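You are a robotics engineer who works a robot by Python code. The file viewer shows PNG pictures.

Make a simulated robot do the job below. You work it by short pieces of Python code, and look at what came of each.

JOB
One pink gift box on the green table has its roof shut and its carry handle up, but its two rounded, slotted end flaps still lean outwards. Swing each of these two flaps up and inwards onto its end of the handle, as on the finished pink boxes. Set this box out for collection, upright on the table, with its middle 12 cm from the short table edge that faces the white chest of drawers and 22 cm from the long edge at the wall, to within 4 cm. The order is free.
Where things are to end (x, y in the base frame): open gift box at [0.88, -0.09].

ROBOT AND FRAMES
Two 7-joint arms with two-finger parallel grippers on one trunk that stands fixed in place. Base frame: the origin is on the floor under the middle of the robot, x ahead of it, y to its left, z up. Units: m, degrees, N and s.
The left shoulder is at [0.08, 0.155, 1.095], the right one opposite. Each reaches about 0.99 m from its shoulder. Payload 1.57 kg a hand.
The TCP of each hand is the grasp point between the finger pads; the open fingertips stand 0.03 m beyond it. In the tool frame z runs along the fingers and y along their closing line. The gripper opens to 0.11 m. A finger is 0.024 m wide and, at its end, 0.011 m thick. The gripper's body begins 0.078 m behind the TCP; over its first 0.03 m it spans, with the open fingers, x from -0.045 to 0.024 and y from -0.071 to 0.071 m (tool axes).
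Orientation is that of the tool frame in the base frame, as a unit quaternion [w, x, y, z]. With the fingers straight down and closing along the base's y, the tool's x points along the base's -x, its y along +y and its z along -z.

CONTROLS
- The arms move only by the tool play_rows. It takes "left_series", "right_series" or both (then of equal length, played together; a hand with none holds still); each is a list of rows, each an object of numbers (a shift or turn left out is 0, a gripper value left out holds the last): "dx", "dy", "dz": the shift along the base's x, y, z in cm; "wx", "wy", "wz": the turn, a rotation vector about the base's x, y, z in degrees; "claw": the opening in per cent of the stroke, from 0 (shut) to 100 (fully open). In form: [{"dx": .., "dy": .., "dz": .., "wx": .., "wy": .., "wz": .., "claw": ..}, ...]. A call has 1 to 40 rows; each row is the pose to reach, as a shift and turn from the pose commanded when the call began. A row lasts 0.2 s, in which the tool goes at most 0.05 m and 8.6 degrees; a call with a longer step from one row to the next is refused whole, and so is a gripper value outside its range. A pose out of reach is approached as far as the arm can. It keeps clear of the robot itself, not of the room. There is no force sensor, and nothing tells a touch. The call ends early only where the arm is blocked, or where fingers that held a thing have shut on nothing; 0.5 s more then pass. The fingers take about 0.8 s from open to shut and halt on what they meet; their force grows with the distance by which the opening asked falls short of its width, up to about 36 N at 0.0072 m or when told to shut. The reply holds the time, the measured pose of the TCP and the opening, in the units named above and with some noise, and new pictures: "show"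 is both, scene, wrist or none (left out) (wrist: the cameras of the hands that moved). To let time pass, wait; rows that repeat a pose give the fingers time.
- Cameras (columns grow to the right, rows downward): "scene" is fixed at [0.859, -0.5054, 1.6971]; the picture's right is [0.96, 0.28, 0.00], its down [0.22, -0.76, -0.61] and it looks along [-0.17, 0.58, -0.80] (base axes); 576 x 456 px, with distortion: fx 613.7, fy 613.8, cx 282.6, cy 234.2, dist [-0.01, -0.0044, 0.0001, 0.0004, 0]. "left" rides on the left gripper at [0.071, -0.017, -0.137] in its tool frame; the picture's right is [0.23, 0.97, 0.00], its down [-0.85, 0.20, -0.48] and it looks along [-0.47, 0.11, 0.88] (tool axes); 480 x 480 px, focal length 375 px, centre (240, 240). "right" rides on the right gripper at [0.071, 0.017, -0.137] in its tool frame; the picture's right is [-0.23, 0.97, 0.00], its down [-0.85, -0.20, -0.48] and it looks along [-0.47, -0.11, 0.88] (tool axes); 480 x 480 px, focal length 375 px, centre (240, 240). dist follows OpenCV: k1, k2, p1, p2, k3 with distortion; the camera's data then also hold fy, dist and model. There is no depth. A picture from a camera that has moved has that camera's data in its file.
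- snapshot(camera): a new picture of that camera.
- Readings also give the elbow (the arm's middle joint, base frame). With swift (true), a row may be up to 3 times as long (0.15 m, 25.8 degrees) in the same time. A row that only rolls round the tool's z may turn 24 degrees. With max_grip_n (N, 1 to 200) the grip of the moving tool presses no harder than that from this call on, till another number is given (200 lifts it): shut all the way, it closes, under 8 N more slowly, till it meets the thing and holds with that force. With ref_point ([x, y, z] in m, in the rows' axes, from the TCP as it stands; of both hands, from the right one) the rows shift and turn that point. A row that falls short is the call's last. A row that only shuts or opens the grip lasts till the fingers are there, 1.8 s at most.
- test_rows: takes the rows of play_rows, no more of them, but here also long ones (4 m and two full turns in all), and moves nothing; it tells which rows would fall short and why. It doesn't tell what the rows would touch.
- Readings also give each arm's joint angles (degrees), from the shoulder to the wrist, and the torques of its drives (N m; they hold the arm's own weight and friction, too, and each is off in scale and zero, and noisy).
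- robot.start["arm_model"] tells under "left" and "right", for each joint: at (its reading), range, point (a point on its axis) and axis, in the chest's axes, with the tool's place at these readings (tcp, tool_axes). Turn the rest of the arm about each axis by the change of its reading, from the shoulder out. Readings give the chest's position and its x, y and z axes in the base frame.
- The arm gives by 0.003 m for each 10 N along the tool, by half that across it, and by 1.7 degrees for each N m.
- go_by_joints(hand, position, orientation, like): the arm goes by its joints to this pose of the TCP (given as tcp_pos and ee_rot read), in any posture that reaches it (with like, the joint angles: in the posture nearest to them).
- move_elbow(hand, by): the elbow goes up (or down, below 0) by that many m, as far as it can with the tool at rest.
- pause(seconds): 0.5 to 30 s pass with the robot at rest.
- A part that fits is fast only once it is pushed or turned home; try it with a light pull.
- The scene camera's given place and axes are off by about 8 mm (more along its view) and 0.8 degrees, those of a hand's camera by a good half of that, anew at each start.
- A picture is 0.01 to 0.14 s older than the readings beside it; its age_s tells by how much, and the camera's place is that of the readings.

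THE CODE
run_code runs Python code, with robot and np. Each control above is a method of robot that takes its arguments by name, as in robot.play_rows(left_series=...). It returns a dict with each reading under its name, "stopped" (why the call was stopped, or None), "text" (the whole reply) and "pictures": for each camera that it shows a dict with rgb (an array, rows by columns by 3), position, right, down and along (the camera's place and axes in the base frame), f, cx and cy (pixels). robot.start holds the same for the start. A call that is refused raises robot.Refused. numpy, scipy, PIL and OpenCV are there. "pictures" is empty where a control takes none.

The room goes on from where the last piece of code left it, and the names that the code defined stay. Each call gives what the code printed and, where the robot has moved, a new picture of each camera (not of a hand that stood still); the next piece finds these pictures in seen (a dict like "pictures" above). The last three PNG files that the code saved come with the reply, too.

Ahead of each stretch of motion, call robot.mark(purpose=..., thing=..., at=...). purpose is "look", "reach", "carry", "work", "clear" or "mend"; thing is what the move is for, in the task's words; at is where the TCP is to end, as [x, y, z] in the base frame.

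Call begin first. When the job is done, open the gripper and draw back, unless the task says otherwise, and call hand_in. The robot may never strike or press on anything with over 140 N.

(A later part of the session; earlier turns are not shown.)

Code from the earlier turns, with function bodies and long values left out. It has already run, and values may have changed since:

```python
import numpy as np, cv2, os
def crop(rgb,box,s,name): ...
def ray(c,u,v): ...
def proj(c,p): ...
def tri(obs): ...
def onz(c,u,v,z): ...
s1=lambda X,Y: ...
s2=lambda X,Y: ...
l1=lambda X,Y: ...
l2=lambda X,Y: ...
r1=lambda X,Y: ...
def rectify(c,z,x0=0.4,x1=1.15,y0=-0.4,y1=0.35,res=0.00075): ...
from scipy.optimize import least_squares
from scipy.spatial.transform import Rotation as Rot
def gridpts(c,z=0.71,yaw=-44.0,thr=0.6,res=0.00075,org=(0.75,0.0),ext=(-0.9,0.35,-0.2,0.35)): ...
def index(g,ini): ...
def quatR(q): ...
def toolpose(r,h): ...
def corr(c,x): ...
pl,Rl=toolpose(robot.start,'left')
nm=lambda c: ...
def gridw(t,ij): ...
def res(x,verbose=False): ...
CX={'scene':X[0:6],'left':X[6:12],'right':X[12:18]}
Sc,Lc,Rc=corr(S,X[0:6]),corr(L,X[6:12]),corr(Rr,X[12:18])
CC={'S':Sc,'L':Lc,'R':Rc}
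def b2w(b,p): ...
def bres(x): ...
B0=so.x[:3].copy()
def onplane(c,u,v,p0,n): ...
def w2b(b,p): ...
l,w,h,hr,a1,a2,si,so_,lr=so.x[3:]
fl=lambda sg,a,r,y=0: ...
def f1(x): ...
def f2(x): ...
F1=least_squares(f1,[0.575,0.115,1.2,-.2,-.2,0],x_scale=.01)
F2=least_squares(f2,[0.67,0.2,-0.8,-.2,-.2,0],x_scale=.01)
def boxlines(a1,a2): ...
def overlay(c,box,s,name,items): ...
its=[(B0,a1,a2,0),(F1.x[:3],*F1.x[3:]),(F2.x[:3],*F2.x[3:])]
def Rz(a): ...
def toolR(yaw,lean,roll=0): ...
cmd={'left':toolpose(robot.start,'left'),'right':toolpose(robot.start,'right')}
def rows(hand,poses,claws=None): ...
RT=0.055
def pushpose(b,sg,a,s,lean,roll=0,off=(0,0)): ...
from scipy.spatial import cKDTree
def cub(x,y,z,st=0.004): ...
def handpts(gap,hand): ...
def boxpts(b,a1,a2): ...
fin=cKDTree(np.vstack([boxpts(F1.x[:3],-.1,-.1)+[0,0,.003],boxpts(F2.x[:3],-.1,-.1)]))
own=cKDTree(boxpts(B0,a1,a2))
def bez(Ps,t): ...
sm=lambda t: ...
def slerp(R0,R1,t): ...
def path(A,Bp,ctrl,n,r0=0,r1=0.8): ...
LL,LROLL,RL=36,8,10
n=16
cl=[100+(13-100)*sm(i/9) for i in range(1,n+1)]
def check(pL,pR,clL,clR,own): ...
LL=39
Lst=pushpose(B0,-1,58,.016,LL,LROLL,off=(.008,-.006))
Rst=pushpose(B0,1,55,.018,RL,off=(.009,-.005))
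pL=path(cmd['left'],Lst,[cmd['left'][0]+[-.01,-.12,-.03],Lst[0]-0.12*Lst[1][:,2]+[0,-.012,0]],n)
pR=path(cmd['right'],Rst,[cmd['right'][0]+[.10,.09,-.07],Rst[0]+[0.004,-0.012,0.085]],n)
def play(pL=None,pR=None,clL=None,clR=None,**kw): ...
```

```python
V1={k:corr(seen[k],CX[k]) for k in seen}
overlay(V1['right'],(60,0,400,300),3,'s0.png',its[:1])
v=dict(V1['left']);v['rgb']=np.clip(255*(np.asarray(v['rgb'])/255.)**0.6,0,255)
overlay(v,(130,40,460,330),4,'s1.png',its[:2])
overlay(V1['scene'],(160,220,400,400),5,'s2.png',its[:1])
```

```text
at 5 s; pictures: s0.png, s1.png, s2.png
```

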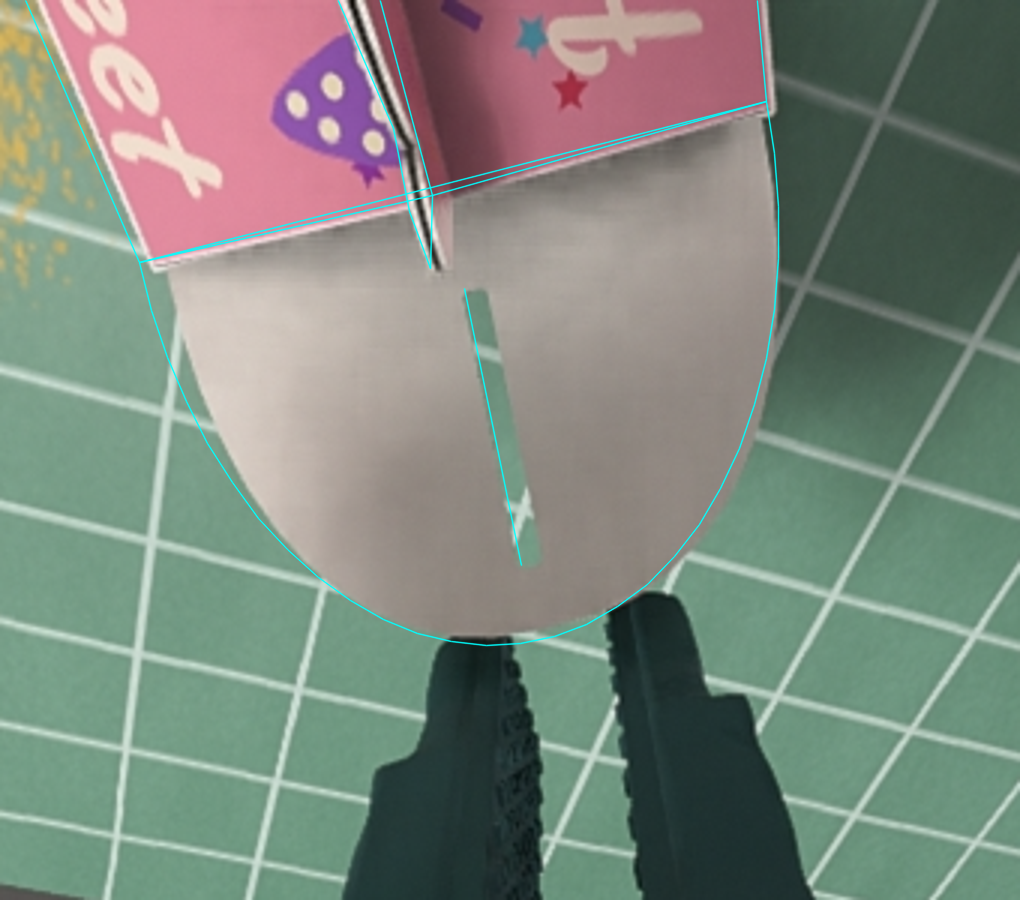

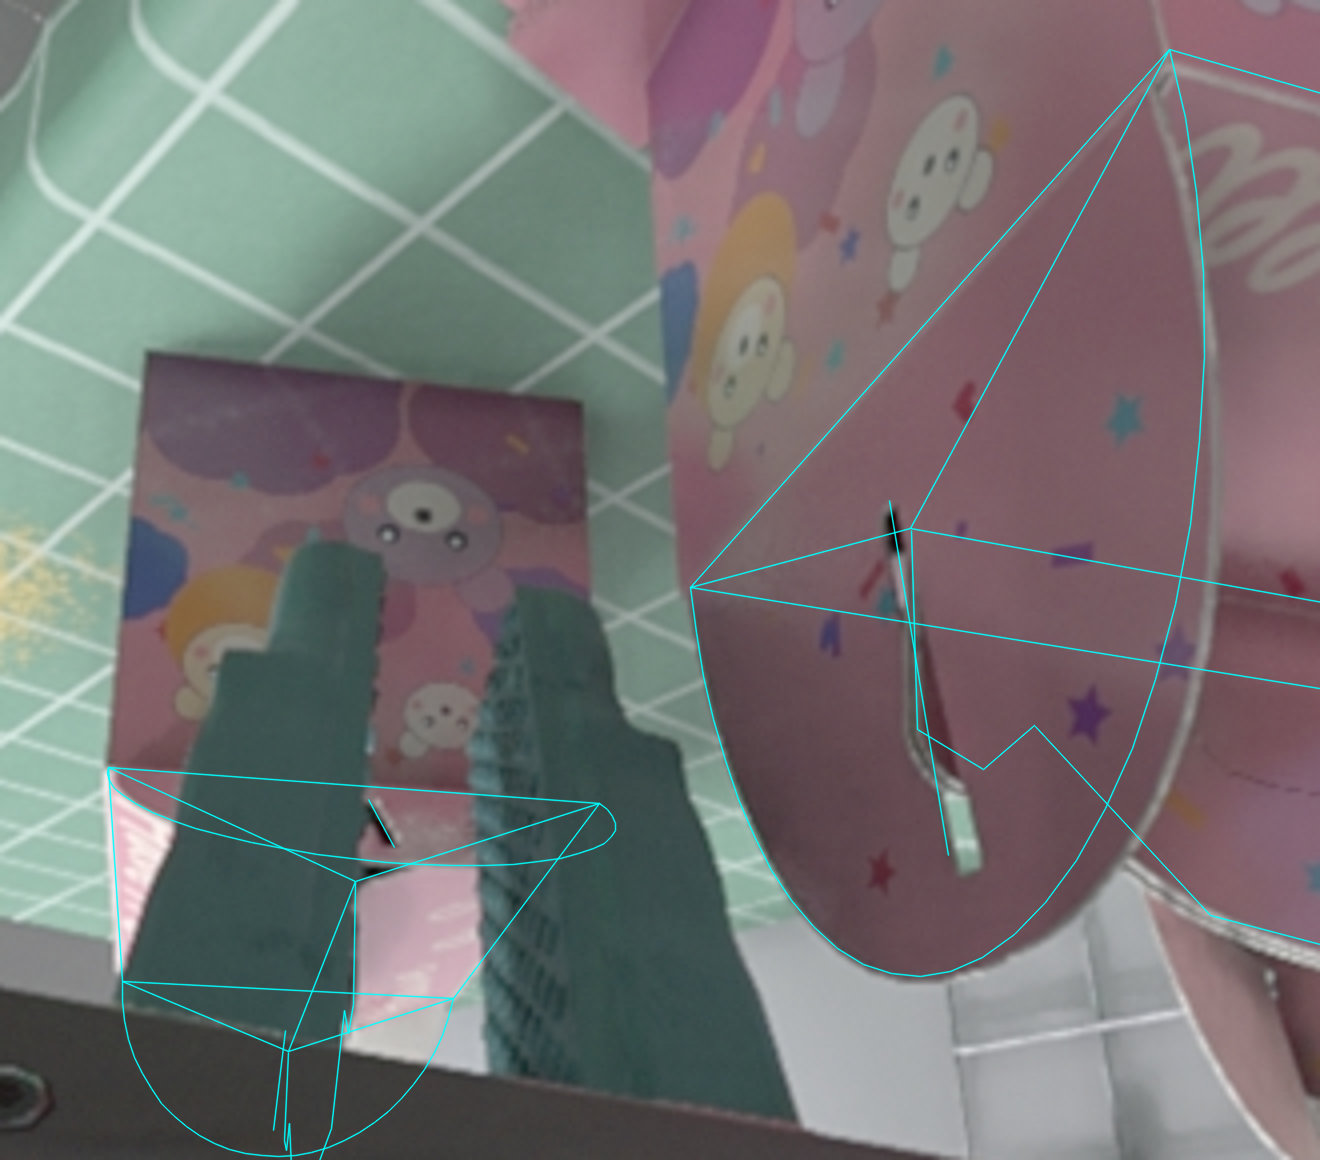

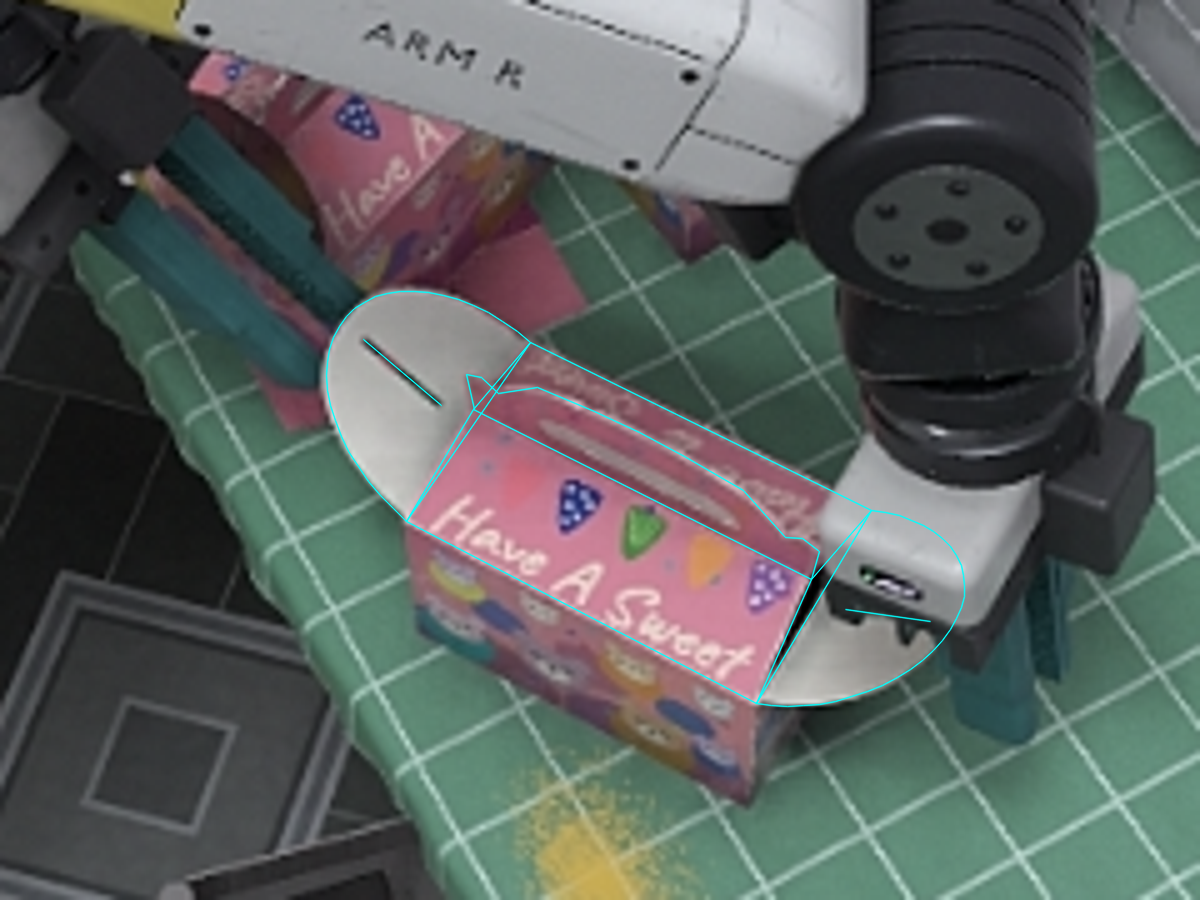

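```python
ny=np.array([-np.sin(B0[2]),np.cos(B0[2]),0])
sh=lambda P_,d:(P_[0]+d,P_[1])
pL=[pushpose(B0,-1,58,.016,LL,LROLL,off=(.004,-.004))];pR=[sh(pushpose(B0,1,55,.018,RL,off=(.004,-.004)),ny*.0005)]
N=10
for i in range(N+1):
    t=i/N
    pL.append(pushpose(B0,-1,58+(8-58)*t,.016-.003*min(1,t*2.5),LL,LROLL))
    pR.append(sh(pushpose(B0,1,55+(8-55)*t,.018-.003*min(1,t*2),RL),ny*.001))
print(np.array([w2b(B0,p+R@[-.012,0,.03]) for p,R in pL]));print(np.array([w2b(B0,p+R@[.012,0,.03]) for p,R in pR]))
robot.mark(purpose='work',thing='the two end flaps of the open gift box',at=[float(v) for v in pR[-1][0]])
r=play(pL,pR)
```

```text
[[-0.105   0.      0.0923]
 [-0.101   0.      0.0963]
 [-0.0988  0.      0.1009]
 [-0.0962  0.      0.1052]
 [-0.0933 -0.      0.1092]
 [-0.0903  0.      0.1127]
 [-0.0873  0.      0.1148]
 [-0.0841  0.      0.1167]
 [-0.0808 -0.      0.1183]
 [-0.0774 -0.      0.1196]
 [-0.0739 -0.      0.1205]
 [-0.0703 -0.      0.1212]]
[[0.1166 0.0005 0.0894]
 [0.1126 0.001  0.0934]
 [0.1098 0.001  0.0976]
 [0.1066 0.001  0.1016]
 [0.1033 0.001  0.1052]
 [0.0996 0.001  0.1086]
 [0.0958 0.001  0.1117]
 [0.0918 0.001  0.1139]
 [0.0877 0.001  0.1158]
 [0.0835 0.001  0.1173]
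 [0.0791 0.001  0.1185]
 [0.0747 0.001  0.1193]]
left err mm [-0.8 -2.3  3.7] deg [-0.05  0.32  0.04]
right err mm [-1.4 -1.7  0.5] deg [-0.16 -0.03  0.26]
time: 7.8
left_tcp_pos: [0.617, -0.0015, 0.8599]
left_ee_rot: [0.336, 0.14, 0.931, 0.023]
left_grip_width: 0.0147
left_joint angles: [-13.3, 42.6, 7.2, 125.9, -141.4, 32.3, 135.8]
left_joint torques: [-1.33, -25.99, 1.33, -4.16, -0.39, 0.81, 0.07]
left_elbow: [0.3656, 0.1273, 1.3651]
right_tcp_pos: [0.7914, -0.0424, 0.8708]
right_ee_rot: [0.087, 0.122, 0.989, -0.012]
right_grip_width: 0.0137
right_joint angles: [-14.1, 61.9, -7.1, 60.5, -9.2, 50.4, 29.9]
right_joint torques: [-1.61, -29.25, 0.36, -10.19, 0.07, 0.04, 0.13]
right_elbow: [0.4329, -0.0959, 1.257]
left joints allow a turn about the tool's z of: [340.0, -120.0]
right joints allow a turn about the tool's z of: [140.0, -220.0]
chest position: [0.0844, 0.0001, 1.0954]
chest axes: [[1.0, 0.0, -0.004], [0.0, 1.0, -0.0001], [0.004, 0.0001, 1.0]]
at 8 s; pictures: scene, right, left
```

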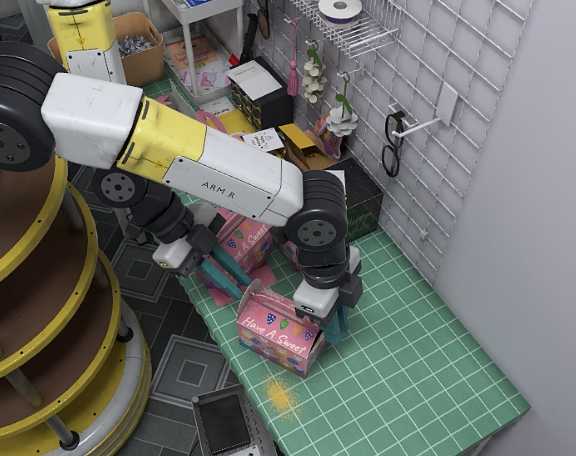

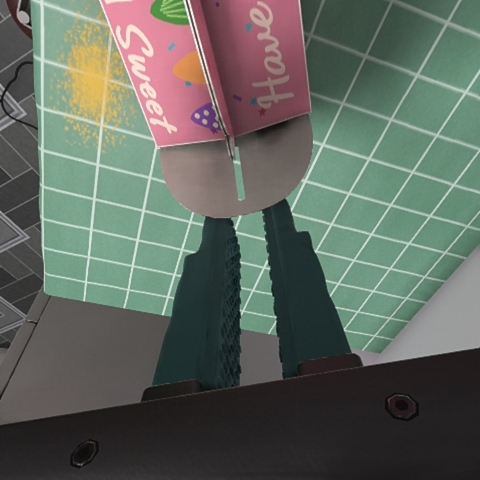

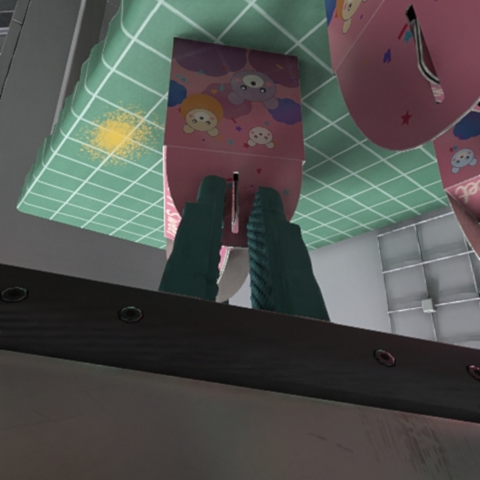

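```python
V2={k:corr(seen[k],CX[k]) for k in seen}
it=[(B0,np.radians(8),np.radians(8),0)]
def bright(v,g=0.6):
    v=dict(v);v['rgb']=np.clip(255*(np.asarray(v['rgb'])/255.)**g,0,255);return v
overlay(V2['right'],(100,0,340,260),4,'s0.png',it)
overlay(bright(V2['left']),(130,20,350,310),4,'s1.png',it)
overlay(V2['scene'],(200,250,370,390),7,'s2.png',it)
```

```text
at 8 s; pictures: s0.png, s1.png, s2.png
```

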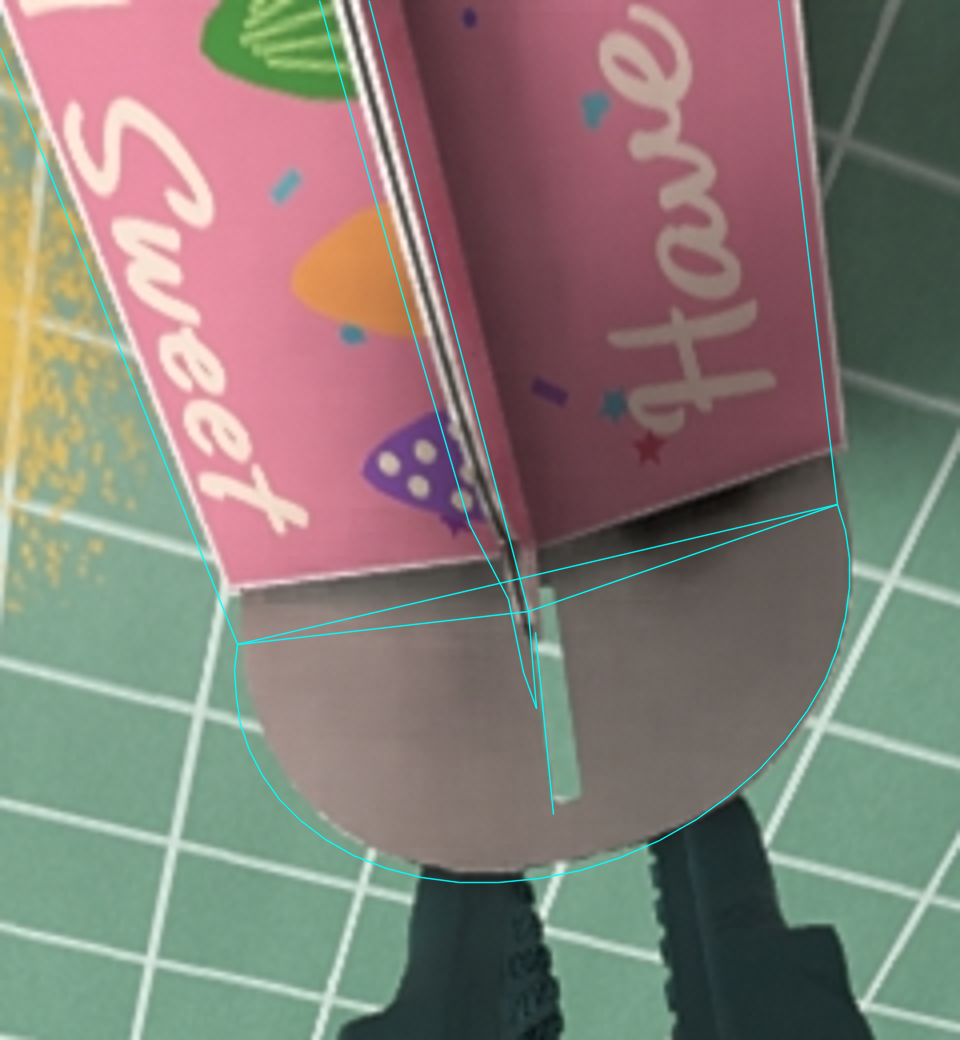

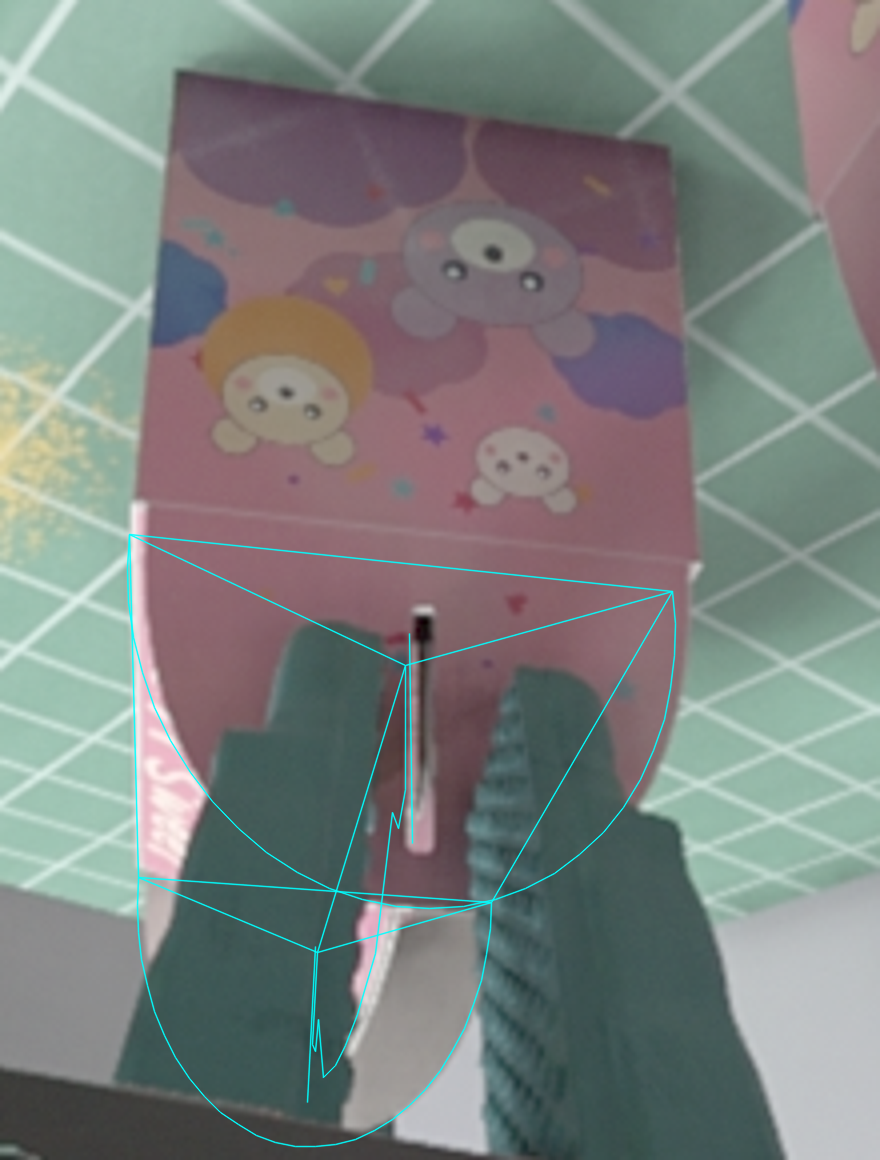

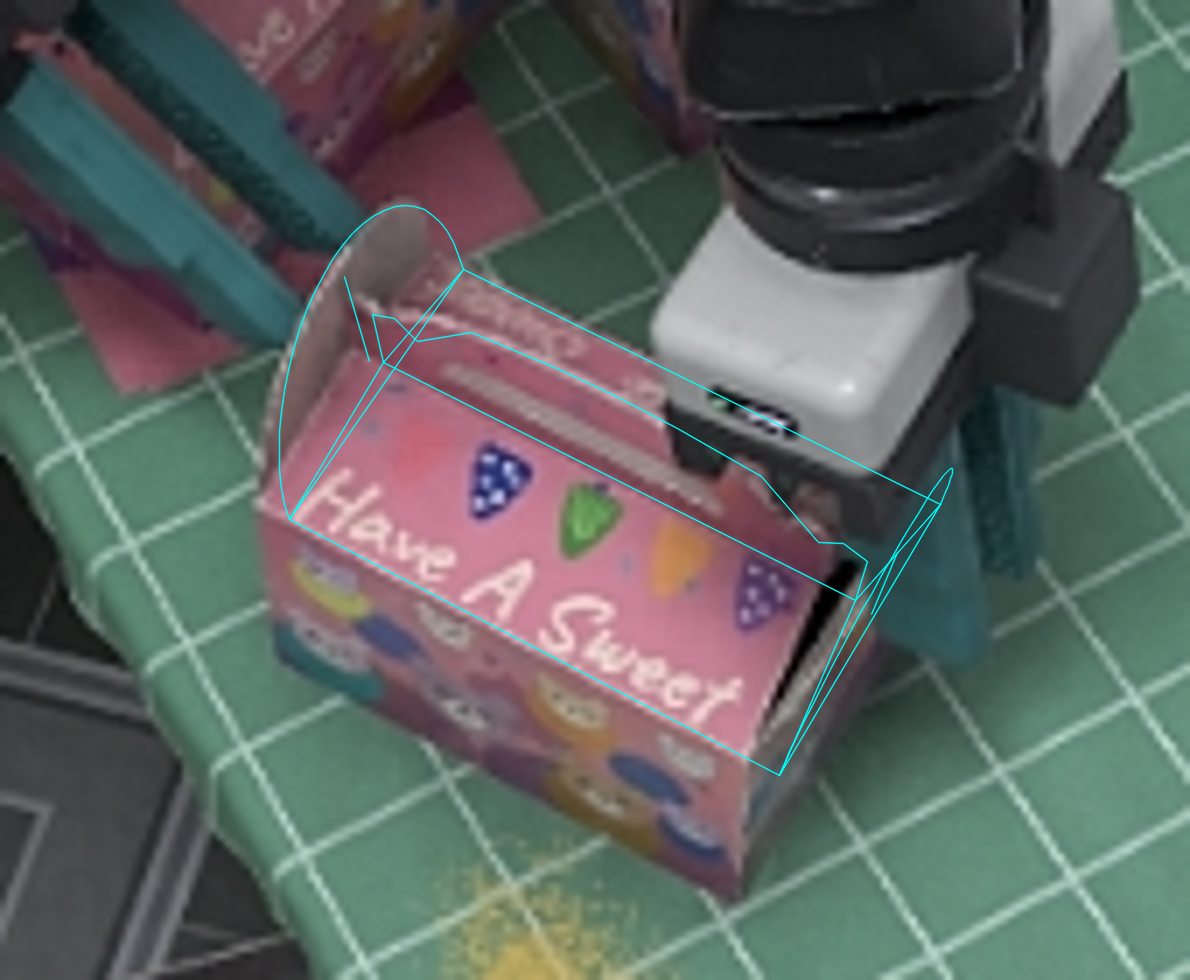

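```python
def fitbox(O,x0):
    def f(x):
        return np.concatenate([(proj(c,b2w(x[:3],p(x[3],x[4]) if callable(p) else p)+[0,0,x[5]])[0]-[u,v])*wt for p,(c,u,v,wt) in O])
    s=least_squares(f,x0,x_scale=.01);print(s.x,np.degrees(s.x[2:5]),s.fun.round(1));return s.x
a_=lambda X,Y:(V2['right'],100+X/4,Y/4,.4);b_=lambda X,Y:(V2['left'],130+X/4,20+Y/4,.4);c_=lambda X,Y:(V2['scene'],200+X/7,250+Y/7,1)
O=[([l,-w,h],a_(228,594)),([l,w,h],a_(847,445)),(lambda p,q:fl(1,q,so_),a_(568,799)),(lambda p,q:fl(1,q,si),a_(543,589)),
([-l,-w,h],b_(133,502)),([-l,w,h],b_(702,563)),([-l,-w,0],b_(177,70)),([-l,w,0],b_(670,147)),(lambda p,q:fl(-1,p,so_),b_(420,852)),(lambda p,q:fl(-1,p,si),b_(424,607)),
([-l,-w,h],c_(258,500)),([l,-w,h],c_(748,757)),([l,-w,0],c_(740,902)),([-l,-w,0],c_(278,657))]
x=fitbox(O,[*B0,0,.2,0]);B1=x[:3]
for hnd,sg in(('left',-1),('right',1)):
    p,R=toolpose(r,hnd);print(hnd,w2b(B1,p+R@[sg*.012,0,.03]),w2b(B1,p+R@[sg*.012,0,.015]))
print(fl(-1,x[3],.045),fl(1,x[4],.055))
```

```text
[ 0.7064 -0.0183 -0.2465 -0.0269  0.305   0.0004] [-14.1246  -1.5412  17.475 ] [-0.3 -0.7 -0.5 -0.6 -0.2  0.2 -0.7 -0.5  0.3  0.2 -0.5  0.   0.1  0.1
 -0.2 -0.2  0.  -0.3 -0.   0.7  0.6  0.   0.5 -0.6  0.4 -0.2  0.8  0.1]
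left [-0.0626 -0.0034  0.1248] [-0.072  -0.005   0.1364]
right [ 0.0818 -0.0027  0.1198] [ 0.0791 -0.0027  0.1346]
[np.float64(-0.06321948788564725), 0, np.float64(0.12460377434280782)] [np.float64(0.08094569087444127), 0, np.float64(0.1320816974616233)]
at 8 s; pictures: none, as the robot has not moved
```

```python
d_=lambda X,Y:(V1['left'],130+X/4,40+Y/4,.3)
O=[([-l,-w,h],d_(690,590)),([-l,w,h],d_(1162,62)),(lambda p,q:fl(-1,p,si),d_(892,508)),(lambda p,q:fl(-1,p,so_),d_(968,873)),
([-l,-w,h],(V2['left'],334.5,74,.3)),(lambda p,q:fl(-1,p,si),(V2['left'],410,6,.3)),(lambda p,q:fl(-1,p,so_),(V2['left'],440.5,102,.3))]
for p,(c,u,v) in [([-l,-w,h],s2(328,797)),([-l,-w,h],l1(425,528)),([l,-w,h],s2(642,458)),([l,-w,h],l1(843,778)),([l,w,h],l1(995,548)),([-l,w,h],l1(565,255)),(lambda p,q:fl(1,q,so_),s2(507,288))]:O.append((p,(CC[nm(c)],u,v,1)))
fitbox(O,F1.x)
```

```text
[ 0.5741  0.1152  1.2112 -0.1019 -0.1053  0.0033] [69.3957 -5.8358 -6.0345] [ 0.1  0.4  0.9 -0.2  0.5  0.2  1.  -0.3 -0.4 -0.  -1.   0.6 -0.7 -0.6
 -0.3 -0.4  1.1 -0.3  0.1 -0.1 -0.3 -0.4 -0.4  0.4 -1.1  0.6 -0.5 -0.5]
at 8 s; pictures: none, as the robot has not moved
```

```python
nx=np.array([np.cos(B1[2]),np.sin(B1[2]),0]);ez=np.array([0,0,1.])
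tot=0.045*(np.sin(x[3])+np.sin(np.radians(7)))+0.055*(np.sin(x[4])+np.sin(np.radians(7)));print(tot)
dl=0.006;dr=tot-dl
ts=[.2,.42,.62,.78,.9,.97,1]
pL=[sh(cmd['left'],nx*dl*t**2+ny*.001*t-ez*.001*t) for t in ts]
pR=[sh(cmd['right'],-nx*dr*t+ny*.001*t+ez*.002*(1-(1-t)**2)) for t in ts]
robot.mark(purpose='work',thing='the two end flaps of the open gift box',at=[float(v) for v in pR[-1][0]])
r=play(pL,pR)
```

```text
0.0274925832238017
left err mm [-0.8 -0.2  0.1] deg [-0.04  0.43  0.04]
right err mm [-1.8  0.7 -0.1] deg [-0.17 -0.15  0.26]
time: 9.3
left_tcp_pos: [0.6231, 0.0001, 0.8553]
left_ee_rot: [0.335, 0.14, 0.931, 0.023]
left_grip_width: 0.0147
left_joint angles: [-13.0, 43.2, 7.0, 124.7, -141.3, 31.7, 135.2]
left_joint torques: [-0.94, -28.61, 1.15, -4.63, -0.35, 0.87, 0.05]
left_elbow: [0.3671, 0.1221, 1.3624]
right_tcp_pos: [0.7704, -0.0337, 0.8722]
right_ee_rot: [0.088, 0.122, 0.989, -0.012]
right_grip_width: 0.0137
right_joint angles: [-15.7, 58.8, -7.7, 67.4, -9.5, 46.9, 31.5]
right_joint torques: [-1.92, -28.38, 0.35, -9.69, 0.08, 0.27, 0.28]
right_elbow: [0.4218, -0.0906, 1.2768]
left joints allow a turn about the tool's z of: [340.0, -120.0]
right joints allow a turn about the tool's z of: [120.0, -230.0]
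chest position: [0.0843, 0.0001, 1.0954]
chest axes: [[1.0, 0.0, -0.004], [0.0, 1.0, -0.0001], [0.004, 0.0001, 1.0]]
at 9 s; pictures: scene, right, left
```

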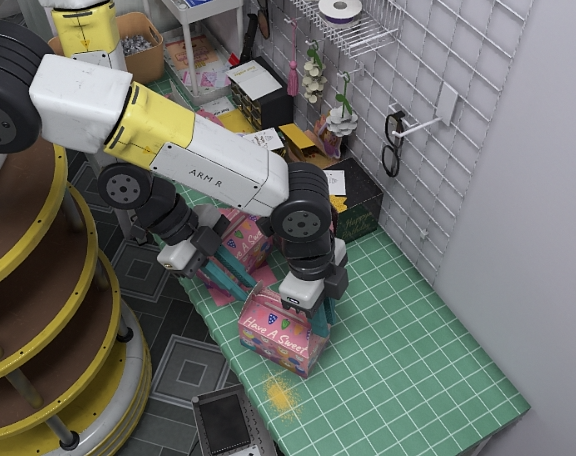

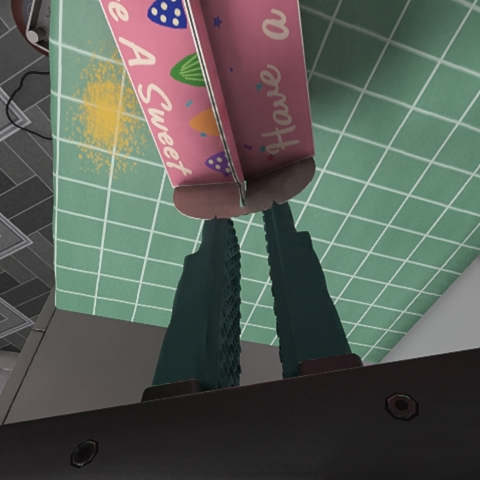

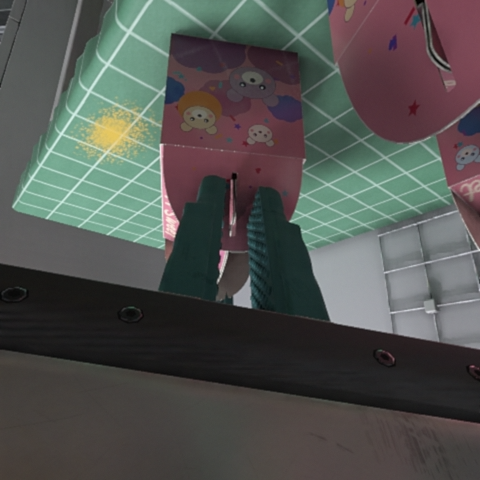

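```python
V3={k:corr(seen[k],CX[k]) for k in seen}
overlay(bright(V3['right'],.8),(160,130,330,250),7,'s0.png',[])
overlay(bright(V3['left']),(130,20,350,310),4,'s1.png',[])
overlay(V3['scene'],(200,250,370,390),7,'s2.png',[])
```

```text
at 9 s; pictures: s0.png, s1.png, s2.png
```

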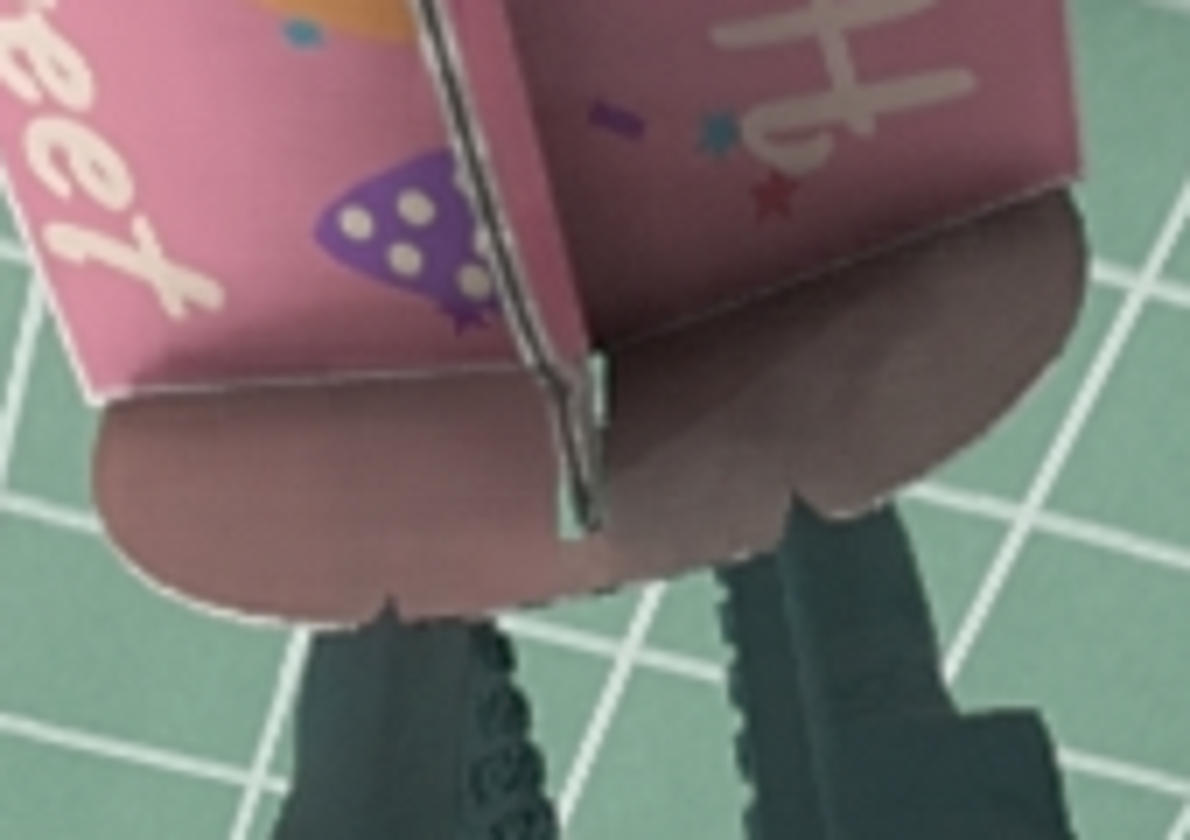

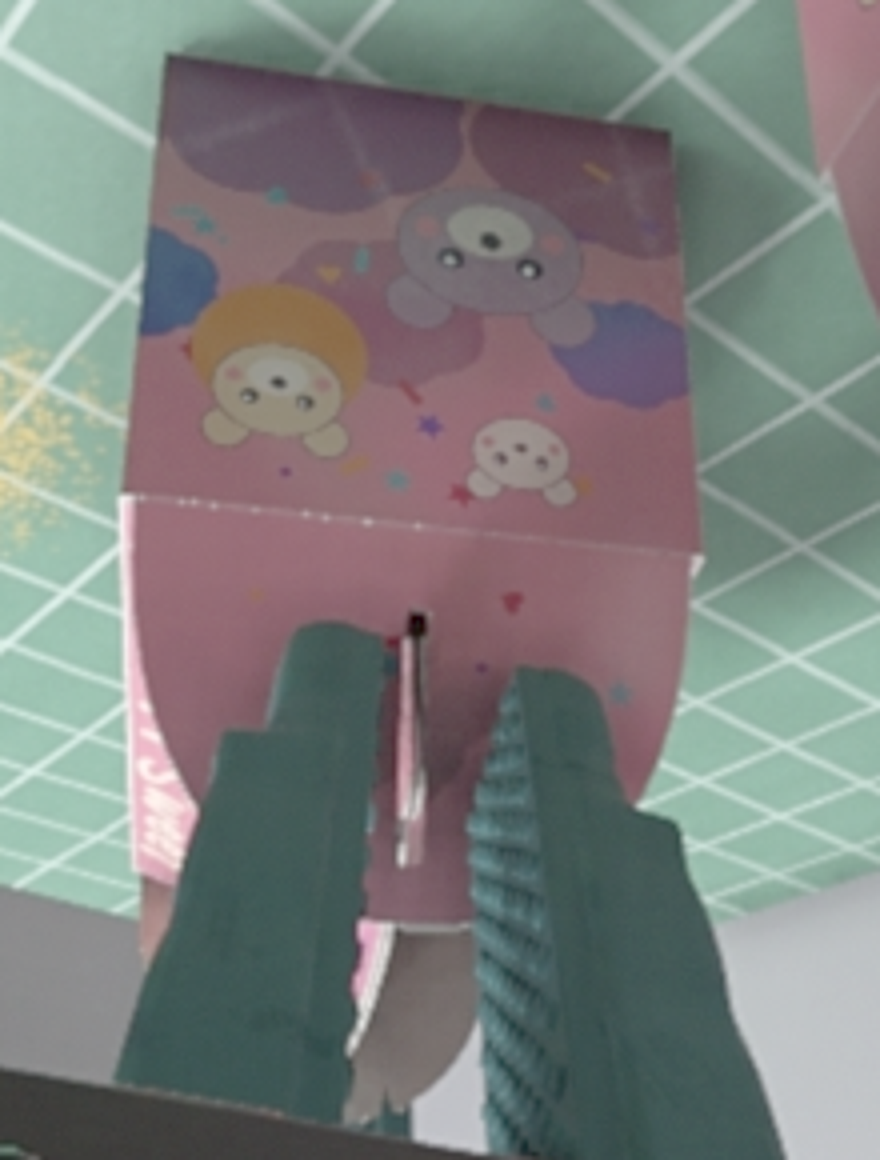

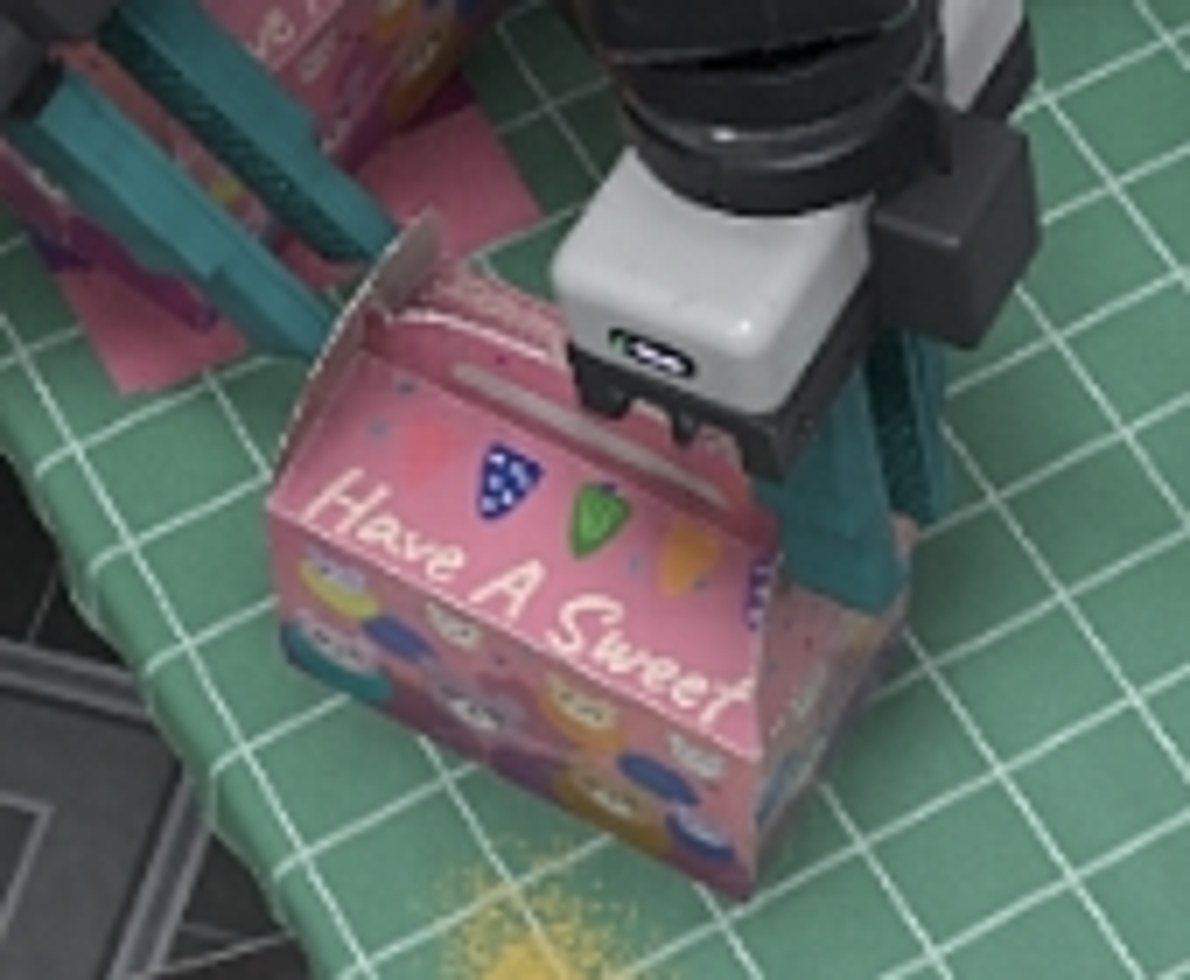

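```python
a_=lambda X,Y:(V3['right'],160+X/7,130+Y/7,.4);b_=lambda X,Y:(V3['left'],130+X/4,20+Y/4,.4);c_=lambda X,Y:(V3['scene'],200+X/7,250+Y/7,1)
O=[([l,-w,h],a_(90,405)),([l,w,h],a_(1083,178)),(lambda p,q:fl(1,q,so_),a_(583,537)),
([-l,-w,h],b_(121,494)),([-l,w,h],b_(704,556)),([-l,-w,0],b_(167,54)),([-l,w,0],b_(671,131)),(lambda p,q:fl(-1,p,so_),b_(409,866)),(lambda p,q:fl(-1,p,si),b_(418,610)),
([-l,-w,h],c_(266,505)),([l,-w,h],c_(758,758)),([l,-w,0],c_(750,902)),([-l,-w,0],c_(286,661))]
x=fitbox(O,[*B1,0,0,0]);B2=x[:3]
for hnd,sg in(('left',-1),('right',1)):
    p,R=toolpose(r,hnd);print(hnd,w2b(B2,p+R@[sg*.012,0,.03]),w2b(B2,p+R@[sg*.012,0,.015]))
def grasp(b,lean,dz=0,tipx=0.004,tipz=0.108):
    R=toolR(b[2],lean);return b2w(b,[tipx,0,tipz+dz])[0]-R@[0,0,.03],R
for yaw in(-14,-45):
  for lean in(20,24,28,32,36):
    BT=[0.88,-0.093,np.radians(yaw)]
    print(yaw,lean,robot.test_rows(left_series=rows('left',[(np.array([0.52,0.10,1.02]),toolR(B0[2],30))]*3),right_series=rows('right',[sh(cmd['right'],ez*.03),grasp(BT,lean,.03),grasp(BT,lean)]))['text'])
```

```text
[ 0.7078 -0.0182 -0.2337 -0.1769 -0.1697  0.0002] [-13.3903 -10.1353  -9.7249] [-0.6  0.3 -0.2 -0.4 -0.9  0.2  0.3  0.2  0.  -0.4  0.   0.   0.1 -0.7
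  0.1 -0.1  0.1  0.3  0.3  0.1  0.5 -0.8  0.3 -0.3  0.5  0.3]
left [-0.0585 -0.0001  0.1201] [-0.0679 -0.0015  0.1317]
right [ 0.058  -0.0005  0.1212] [ 0.0553 -0.0005  0.1359]
-14 20 every row is in reach
-14 24 every row is in reach
-14 28 every row is in reach
-14 32 every row is in reach
-14 36 every row is in reach
-45 20 every row is in reach
-45 24 every row is in reach
-45 28 every row is in reach
-45 32 every row is in reach
-45 36 every row is in reach
at 9 s; pictures: scene
```

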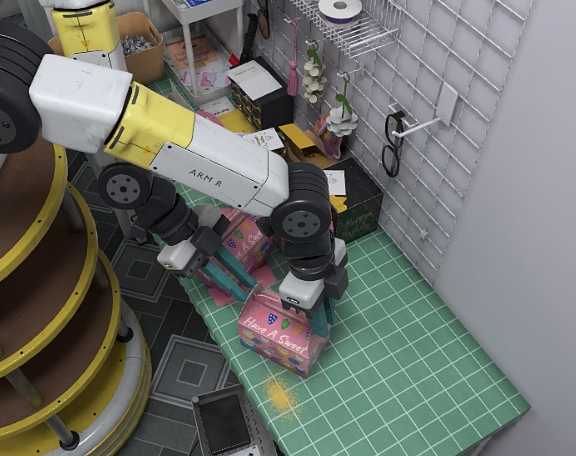

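```python
GL=22
Gp=grasp(B2,GL,tipx=0.006,tipz=0.107)
n=12
Lend=(np.array([0.52,0.09,0.99]),toolR(B0[2],42,4))
pL=path(cmd['left'],Lend,[cmd['left'][0]-nx*.05+ez*.015,Lend[0]+[.015,-.05,-.04]],10,r1=1);pL+=[pL[-1]]*(n-10)
r0=cmd['right'][0]
pR=path(cmd['right'],Gp,[r0+nx*.022+ez*.005,r0+nx*.0+ez*.075,Gp[0]+ez*.05-nx*.004],n,r0=.25,r1=.9)
clR=[13+(24-13)*sm((i-3)/5) for i in range(1,n+1)]
own2=cKDTree(boxpts(B2,x[3],x[4]))
check(pL,pR,[13]*n,clR,own2)
print(robot.test_rows(left_series=rows('left',pL),right_series=rows('right',pR,clR))['text'])
```

```text
0 [0.62  0.001 0.857] [ 0.774 -0.035  0.873] L fin 0.041 own 0.005 | R fin 0.148 own 0.004 | LR 0.045
1 [0.609 0.005 0.862] [ 0.777 -0.036  0.876] L fin 0.036 own 0.013 | R fin 0.152 own 0.008 | LR 0.058
2 [0.594 0.01  0.873] [ 0.779 -0.036  0.882] L fin 0.031 own 0.032 | R fin 0.157 own 0.011 | LR 0.075
3 [0.576 0.019 0.891] [ 0.777 -0.036  0.893] L fin 0.026 own 0.057 | R fin 0.162 own 0.012 | LR 0.090
4 [0.559 0.031 0.913] [ 0.769 -0.034  0.903] L fin 0.031 own 0.084 | R fin 0.165 own 0.017 | LR 0.096
5 [0.545 0.045 0.938] [ 0.755 -0.03   0.909] L fin 0.050 own 0.112 | R fin 0.162 own 0.024 | LR 0.090
6 [0.533 0.061 0.96 ] [ 0.738 -0.026  0.907] L fin 0.071 own 0.138 | R fin 0.146 own 0.025 | LR 0.073
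7 [0.525 0.075 0.976] [ 0.721 -0.022  0.897] L fin 0.088 own 0.159 | R fin 0.126 own 0.017 | LR 0.050
8 [0.521 0.086 0.987] [ 0.71  -0.019  0.883] L fin 0.099 own 0.172 | R fin 0.104 own 0.012 | LR 0.032
9 [0.52 0.09 0.99] [ 0.704 -0.017  0.869] L fin 0.103 own 0.177 | R fin 0.085 own 0.012 | LR 0.019
10 [0.52 0.09 0.99] [ 0.703 -0.017  0.858] L fin 0.103 own 0.177 | R fin 0.073 own 0.012 | LR 0.012
11 [0.52 0.09 0.99] [ 0.703 -0.017  0.854] L fin 0.103 own 0.177 | R fin 0.070 own 0.011 | LR 0.011
every row is in reach
at 9 s; pictures: scene
```

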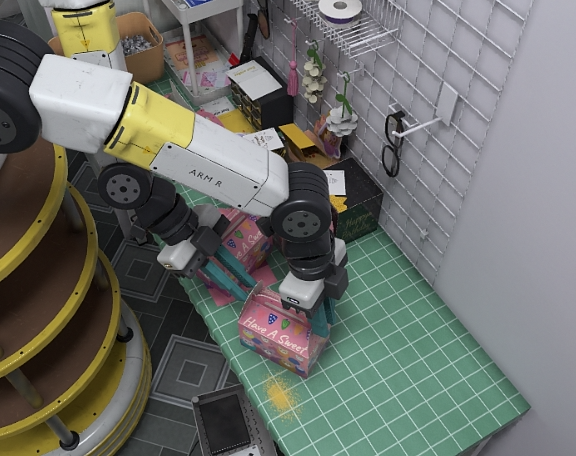

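```python
Lend=(np.array([0.51,0.18,1.0]),toolR(0,39,0))
pL=path(cmd['left'],Lend,[cmd['left'][0]-nx*.06+ez*.025,Lend[0]+[.01,-.13,-.02]],12,r0=.2,r1=1)
check(pL,pR,[13]*n,clR,own2)
lrmin=min(cKDTree(a[0]+handpts(.014,'left')@a[1].T).query(b[0]+handpts(.026,'right')@b[1].T)[0].min() for a,b in zip(pL,pR))
fmin=min(fin.query(a[0]+handpts(.014,'left')@a[1].T)[0].min() for a in pL)
assert lrmin>0.04 and fmin>0.02
robot.mark(purpose='reach',thing='carry handle of the gift box',at=[float(v) for v in Gp[0]])
r=play(pL,pR,None,clR)
```

```text
0 [0.62  0.001 0.857] [ 0.774 -0.035  0.873] L fin 0.042 own 0.004 | R fin 0.148 own 0.004 | LR 0.044
1 [0.611 0.004 0.862] [ 0.777 -0.036  0.876] L fin 0.038 own 0.012 | R fin 0.152 own 0.008 | LR 0.055
2 [0.598 0.009 0.872] [ 0.779 -0.036  0.882] L fin 0.033 own 0.028 | R fin 0.157 own 0.011 | LR 0.070
3 [0.582 0.017 0.887] [ 0.777 -0.036  0.893] L fin 0.027 own 0.050 | R fin 0.162 own 0.012 | LR 0.084
4 [0.565 0.029 0.907] [ 0.769 -0.034  0.903] L fin 0.027 own 0.075 | R fin 0.165 own 0.017 | LR 0.089
5 [0.549 0.047 0.929] [ 0.755 -0.03   0.909] L fin 0.041 own 0.104 | R fin 0.162 own 0.024 | LR 0.084
6 [0.535 0.07  0.952] [ 0.738 -0.026  0.907] L fin 0.062 own 0.134 | R fin 0.146 own 0.025 | LR 0.073
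7 [0.525 0.097 0.971] [ 0.721 -0.022  0.897] L fin 0.084 own 0.163 | R fin 0.126 own 0.017 | LR 0.057
8 [0.517 0.126 0.985] [ 0.71  -0.019  0.883] L fin 0.107 own 0.190 | R fin 0.104 own 0.012 | LR 0.056
9 [0.513 0.153 0.994] [ 0.704 -0.017  0.869] L fin 0.121 own 0.213 | R fin 0.085 own 0.012 | LR 0.071
10 [0.511 0.172 0.999] [ 0.703 -0.017  0.858] L fin 0.129 own 0.229 | R fin 0.073 own 0.012 | LR 0.077
11 [0.51 0.18 1.  ] [ 0.703 -0.017  0.854] L fin 0.130 own 0.234 | R fin 0.070 own 0.011 | LR 0.079
left err mm [-3.5 -0.3  1.6] deg [-0.32  0.1  -0.11]
right err mm [-2.6  0.3  1.2] deg [-0.07  0.43  0.15]
time: 12.5
left_tcp_pos: [0.5065, 0.1797, 1.0016]
left_ee_rot: [0.333, 0.0, 0.943, -0.003]
left_grip_width: 0.0147
left_joint angles: [7.5, 5.1, 5.8, 146.7, -151.1, 12.9, 144.4]
left_joint torques: [-0.55, -12.96, 0.45, -5.9, 0.02, 0.76, 0.03]
left_elbow: [0.1518, 0.2224, 1.4773]
right_tcp_pos: [0.7001, -0.0167, 0.8554]
right_ee_rot: [0.186, 0.113, 0.976, -0.023]
right_grip_width: 0.0249
right_joint angles: [-29.6, 50.8, -19.0, 96.2, -15.9, 19.2, 45.2]
right_joint torques: [-1.31, -25.63, -1.12, -8.03, -0.02, -0.19, 0.2]
right_elbow: [0.3724, -0.0412, 1.338]
left joints allow a turn about the tool's z of: [330.0, -30.0]
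right joints allow a turn about the tool's z of: [180.0, -260.0]
chest position: [0.0824, 0.0003, 1.0957]
chest axes: [[1.0, 0.0001, -0.0031], [-0.0001, 1.0, -0.0006], [0.0031, 0.0006, 1.0]]
at 13 s; pictures: scene, right, left
```

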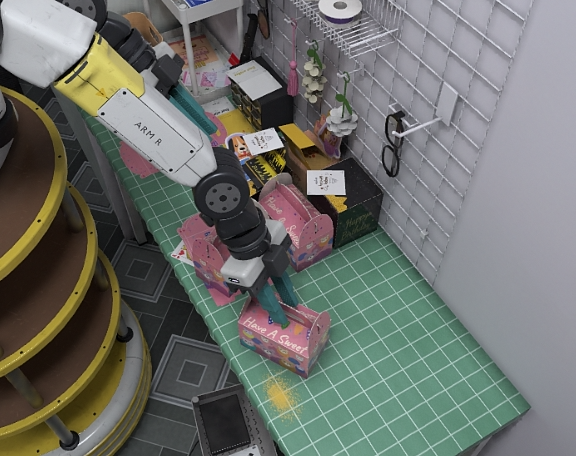

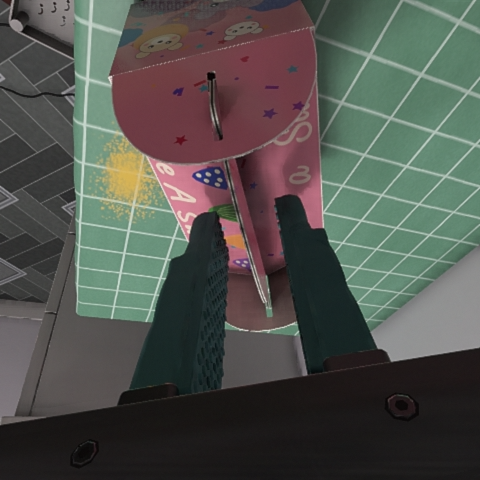

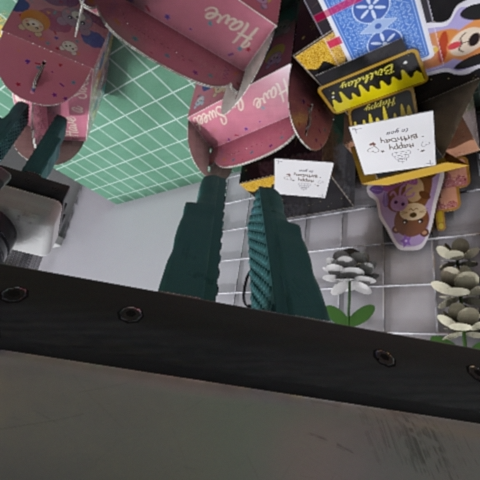

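```python
V4={k:corr(seen[k],CX[k]) for k in seen}
it=[(B2,x[3],x[4],0)]
overlay(bright(V4['right'],.8),(90,0,350,340),4,'s0.png',it)
overlay(bright(V4['left']),(0,0,160,180),6,'s1.png',it)
overlay(V4['scene'],(200,250,370,390),7,'s2.png',it)
```

```text
at 13 s; pictures: s0.png, s1.png, s2.png
```

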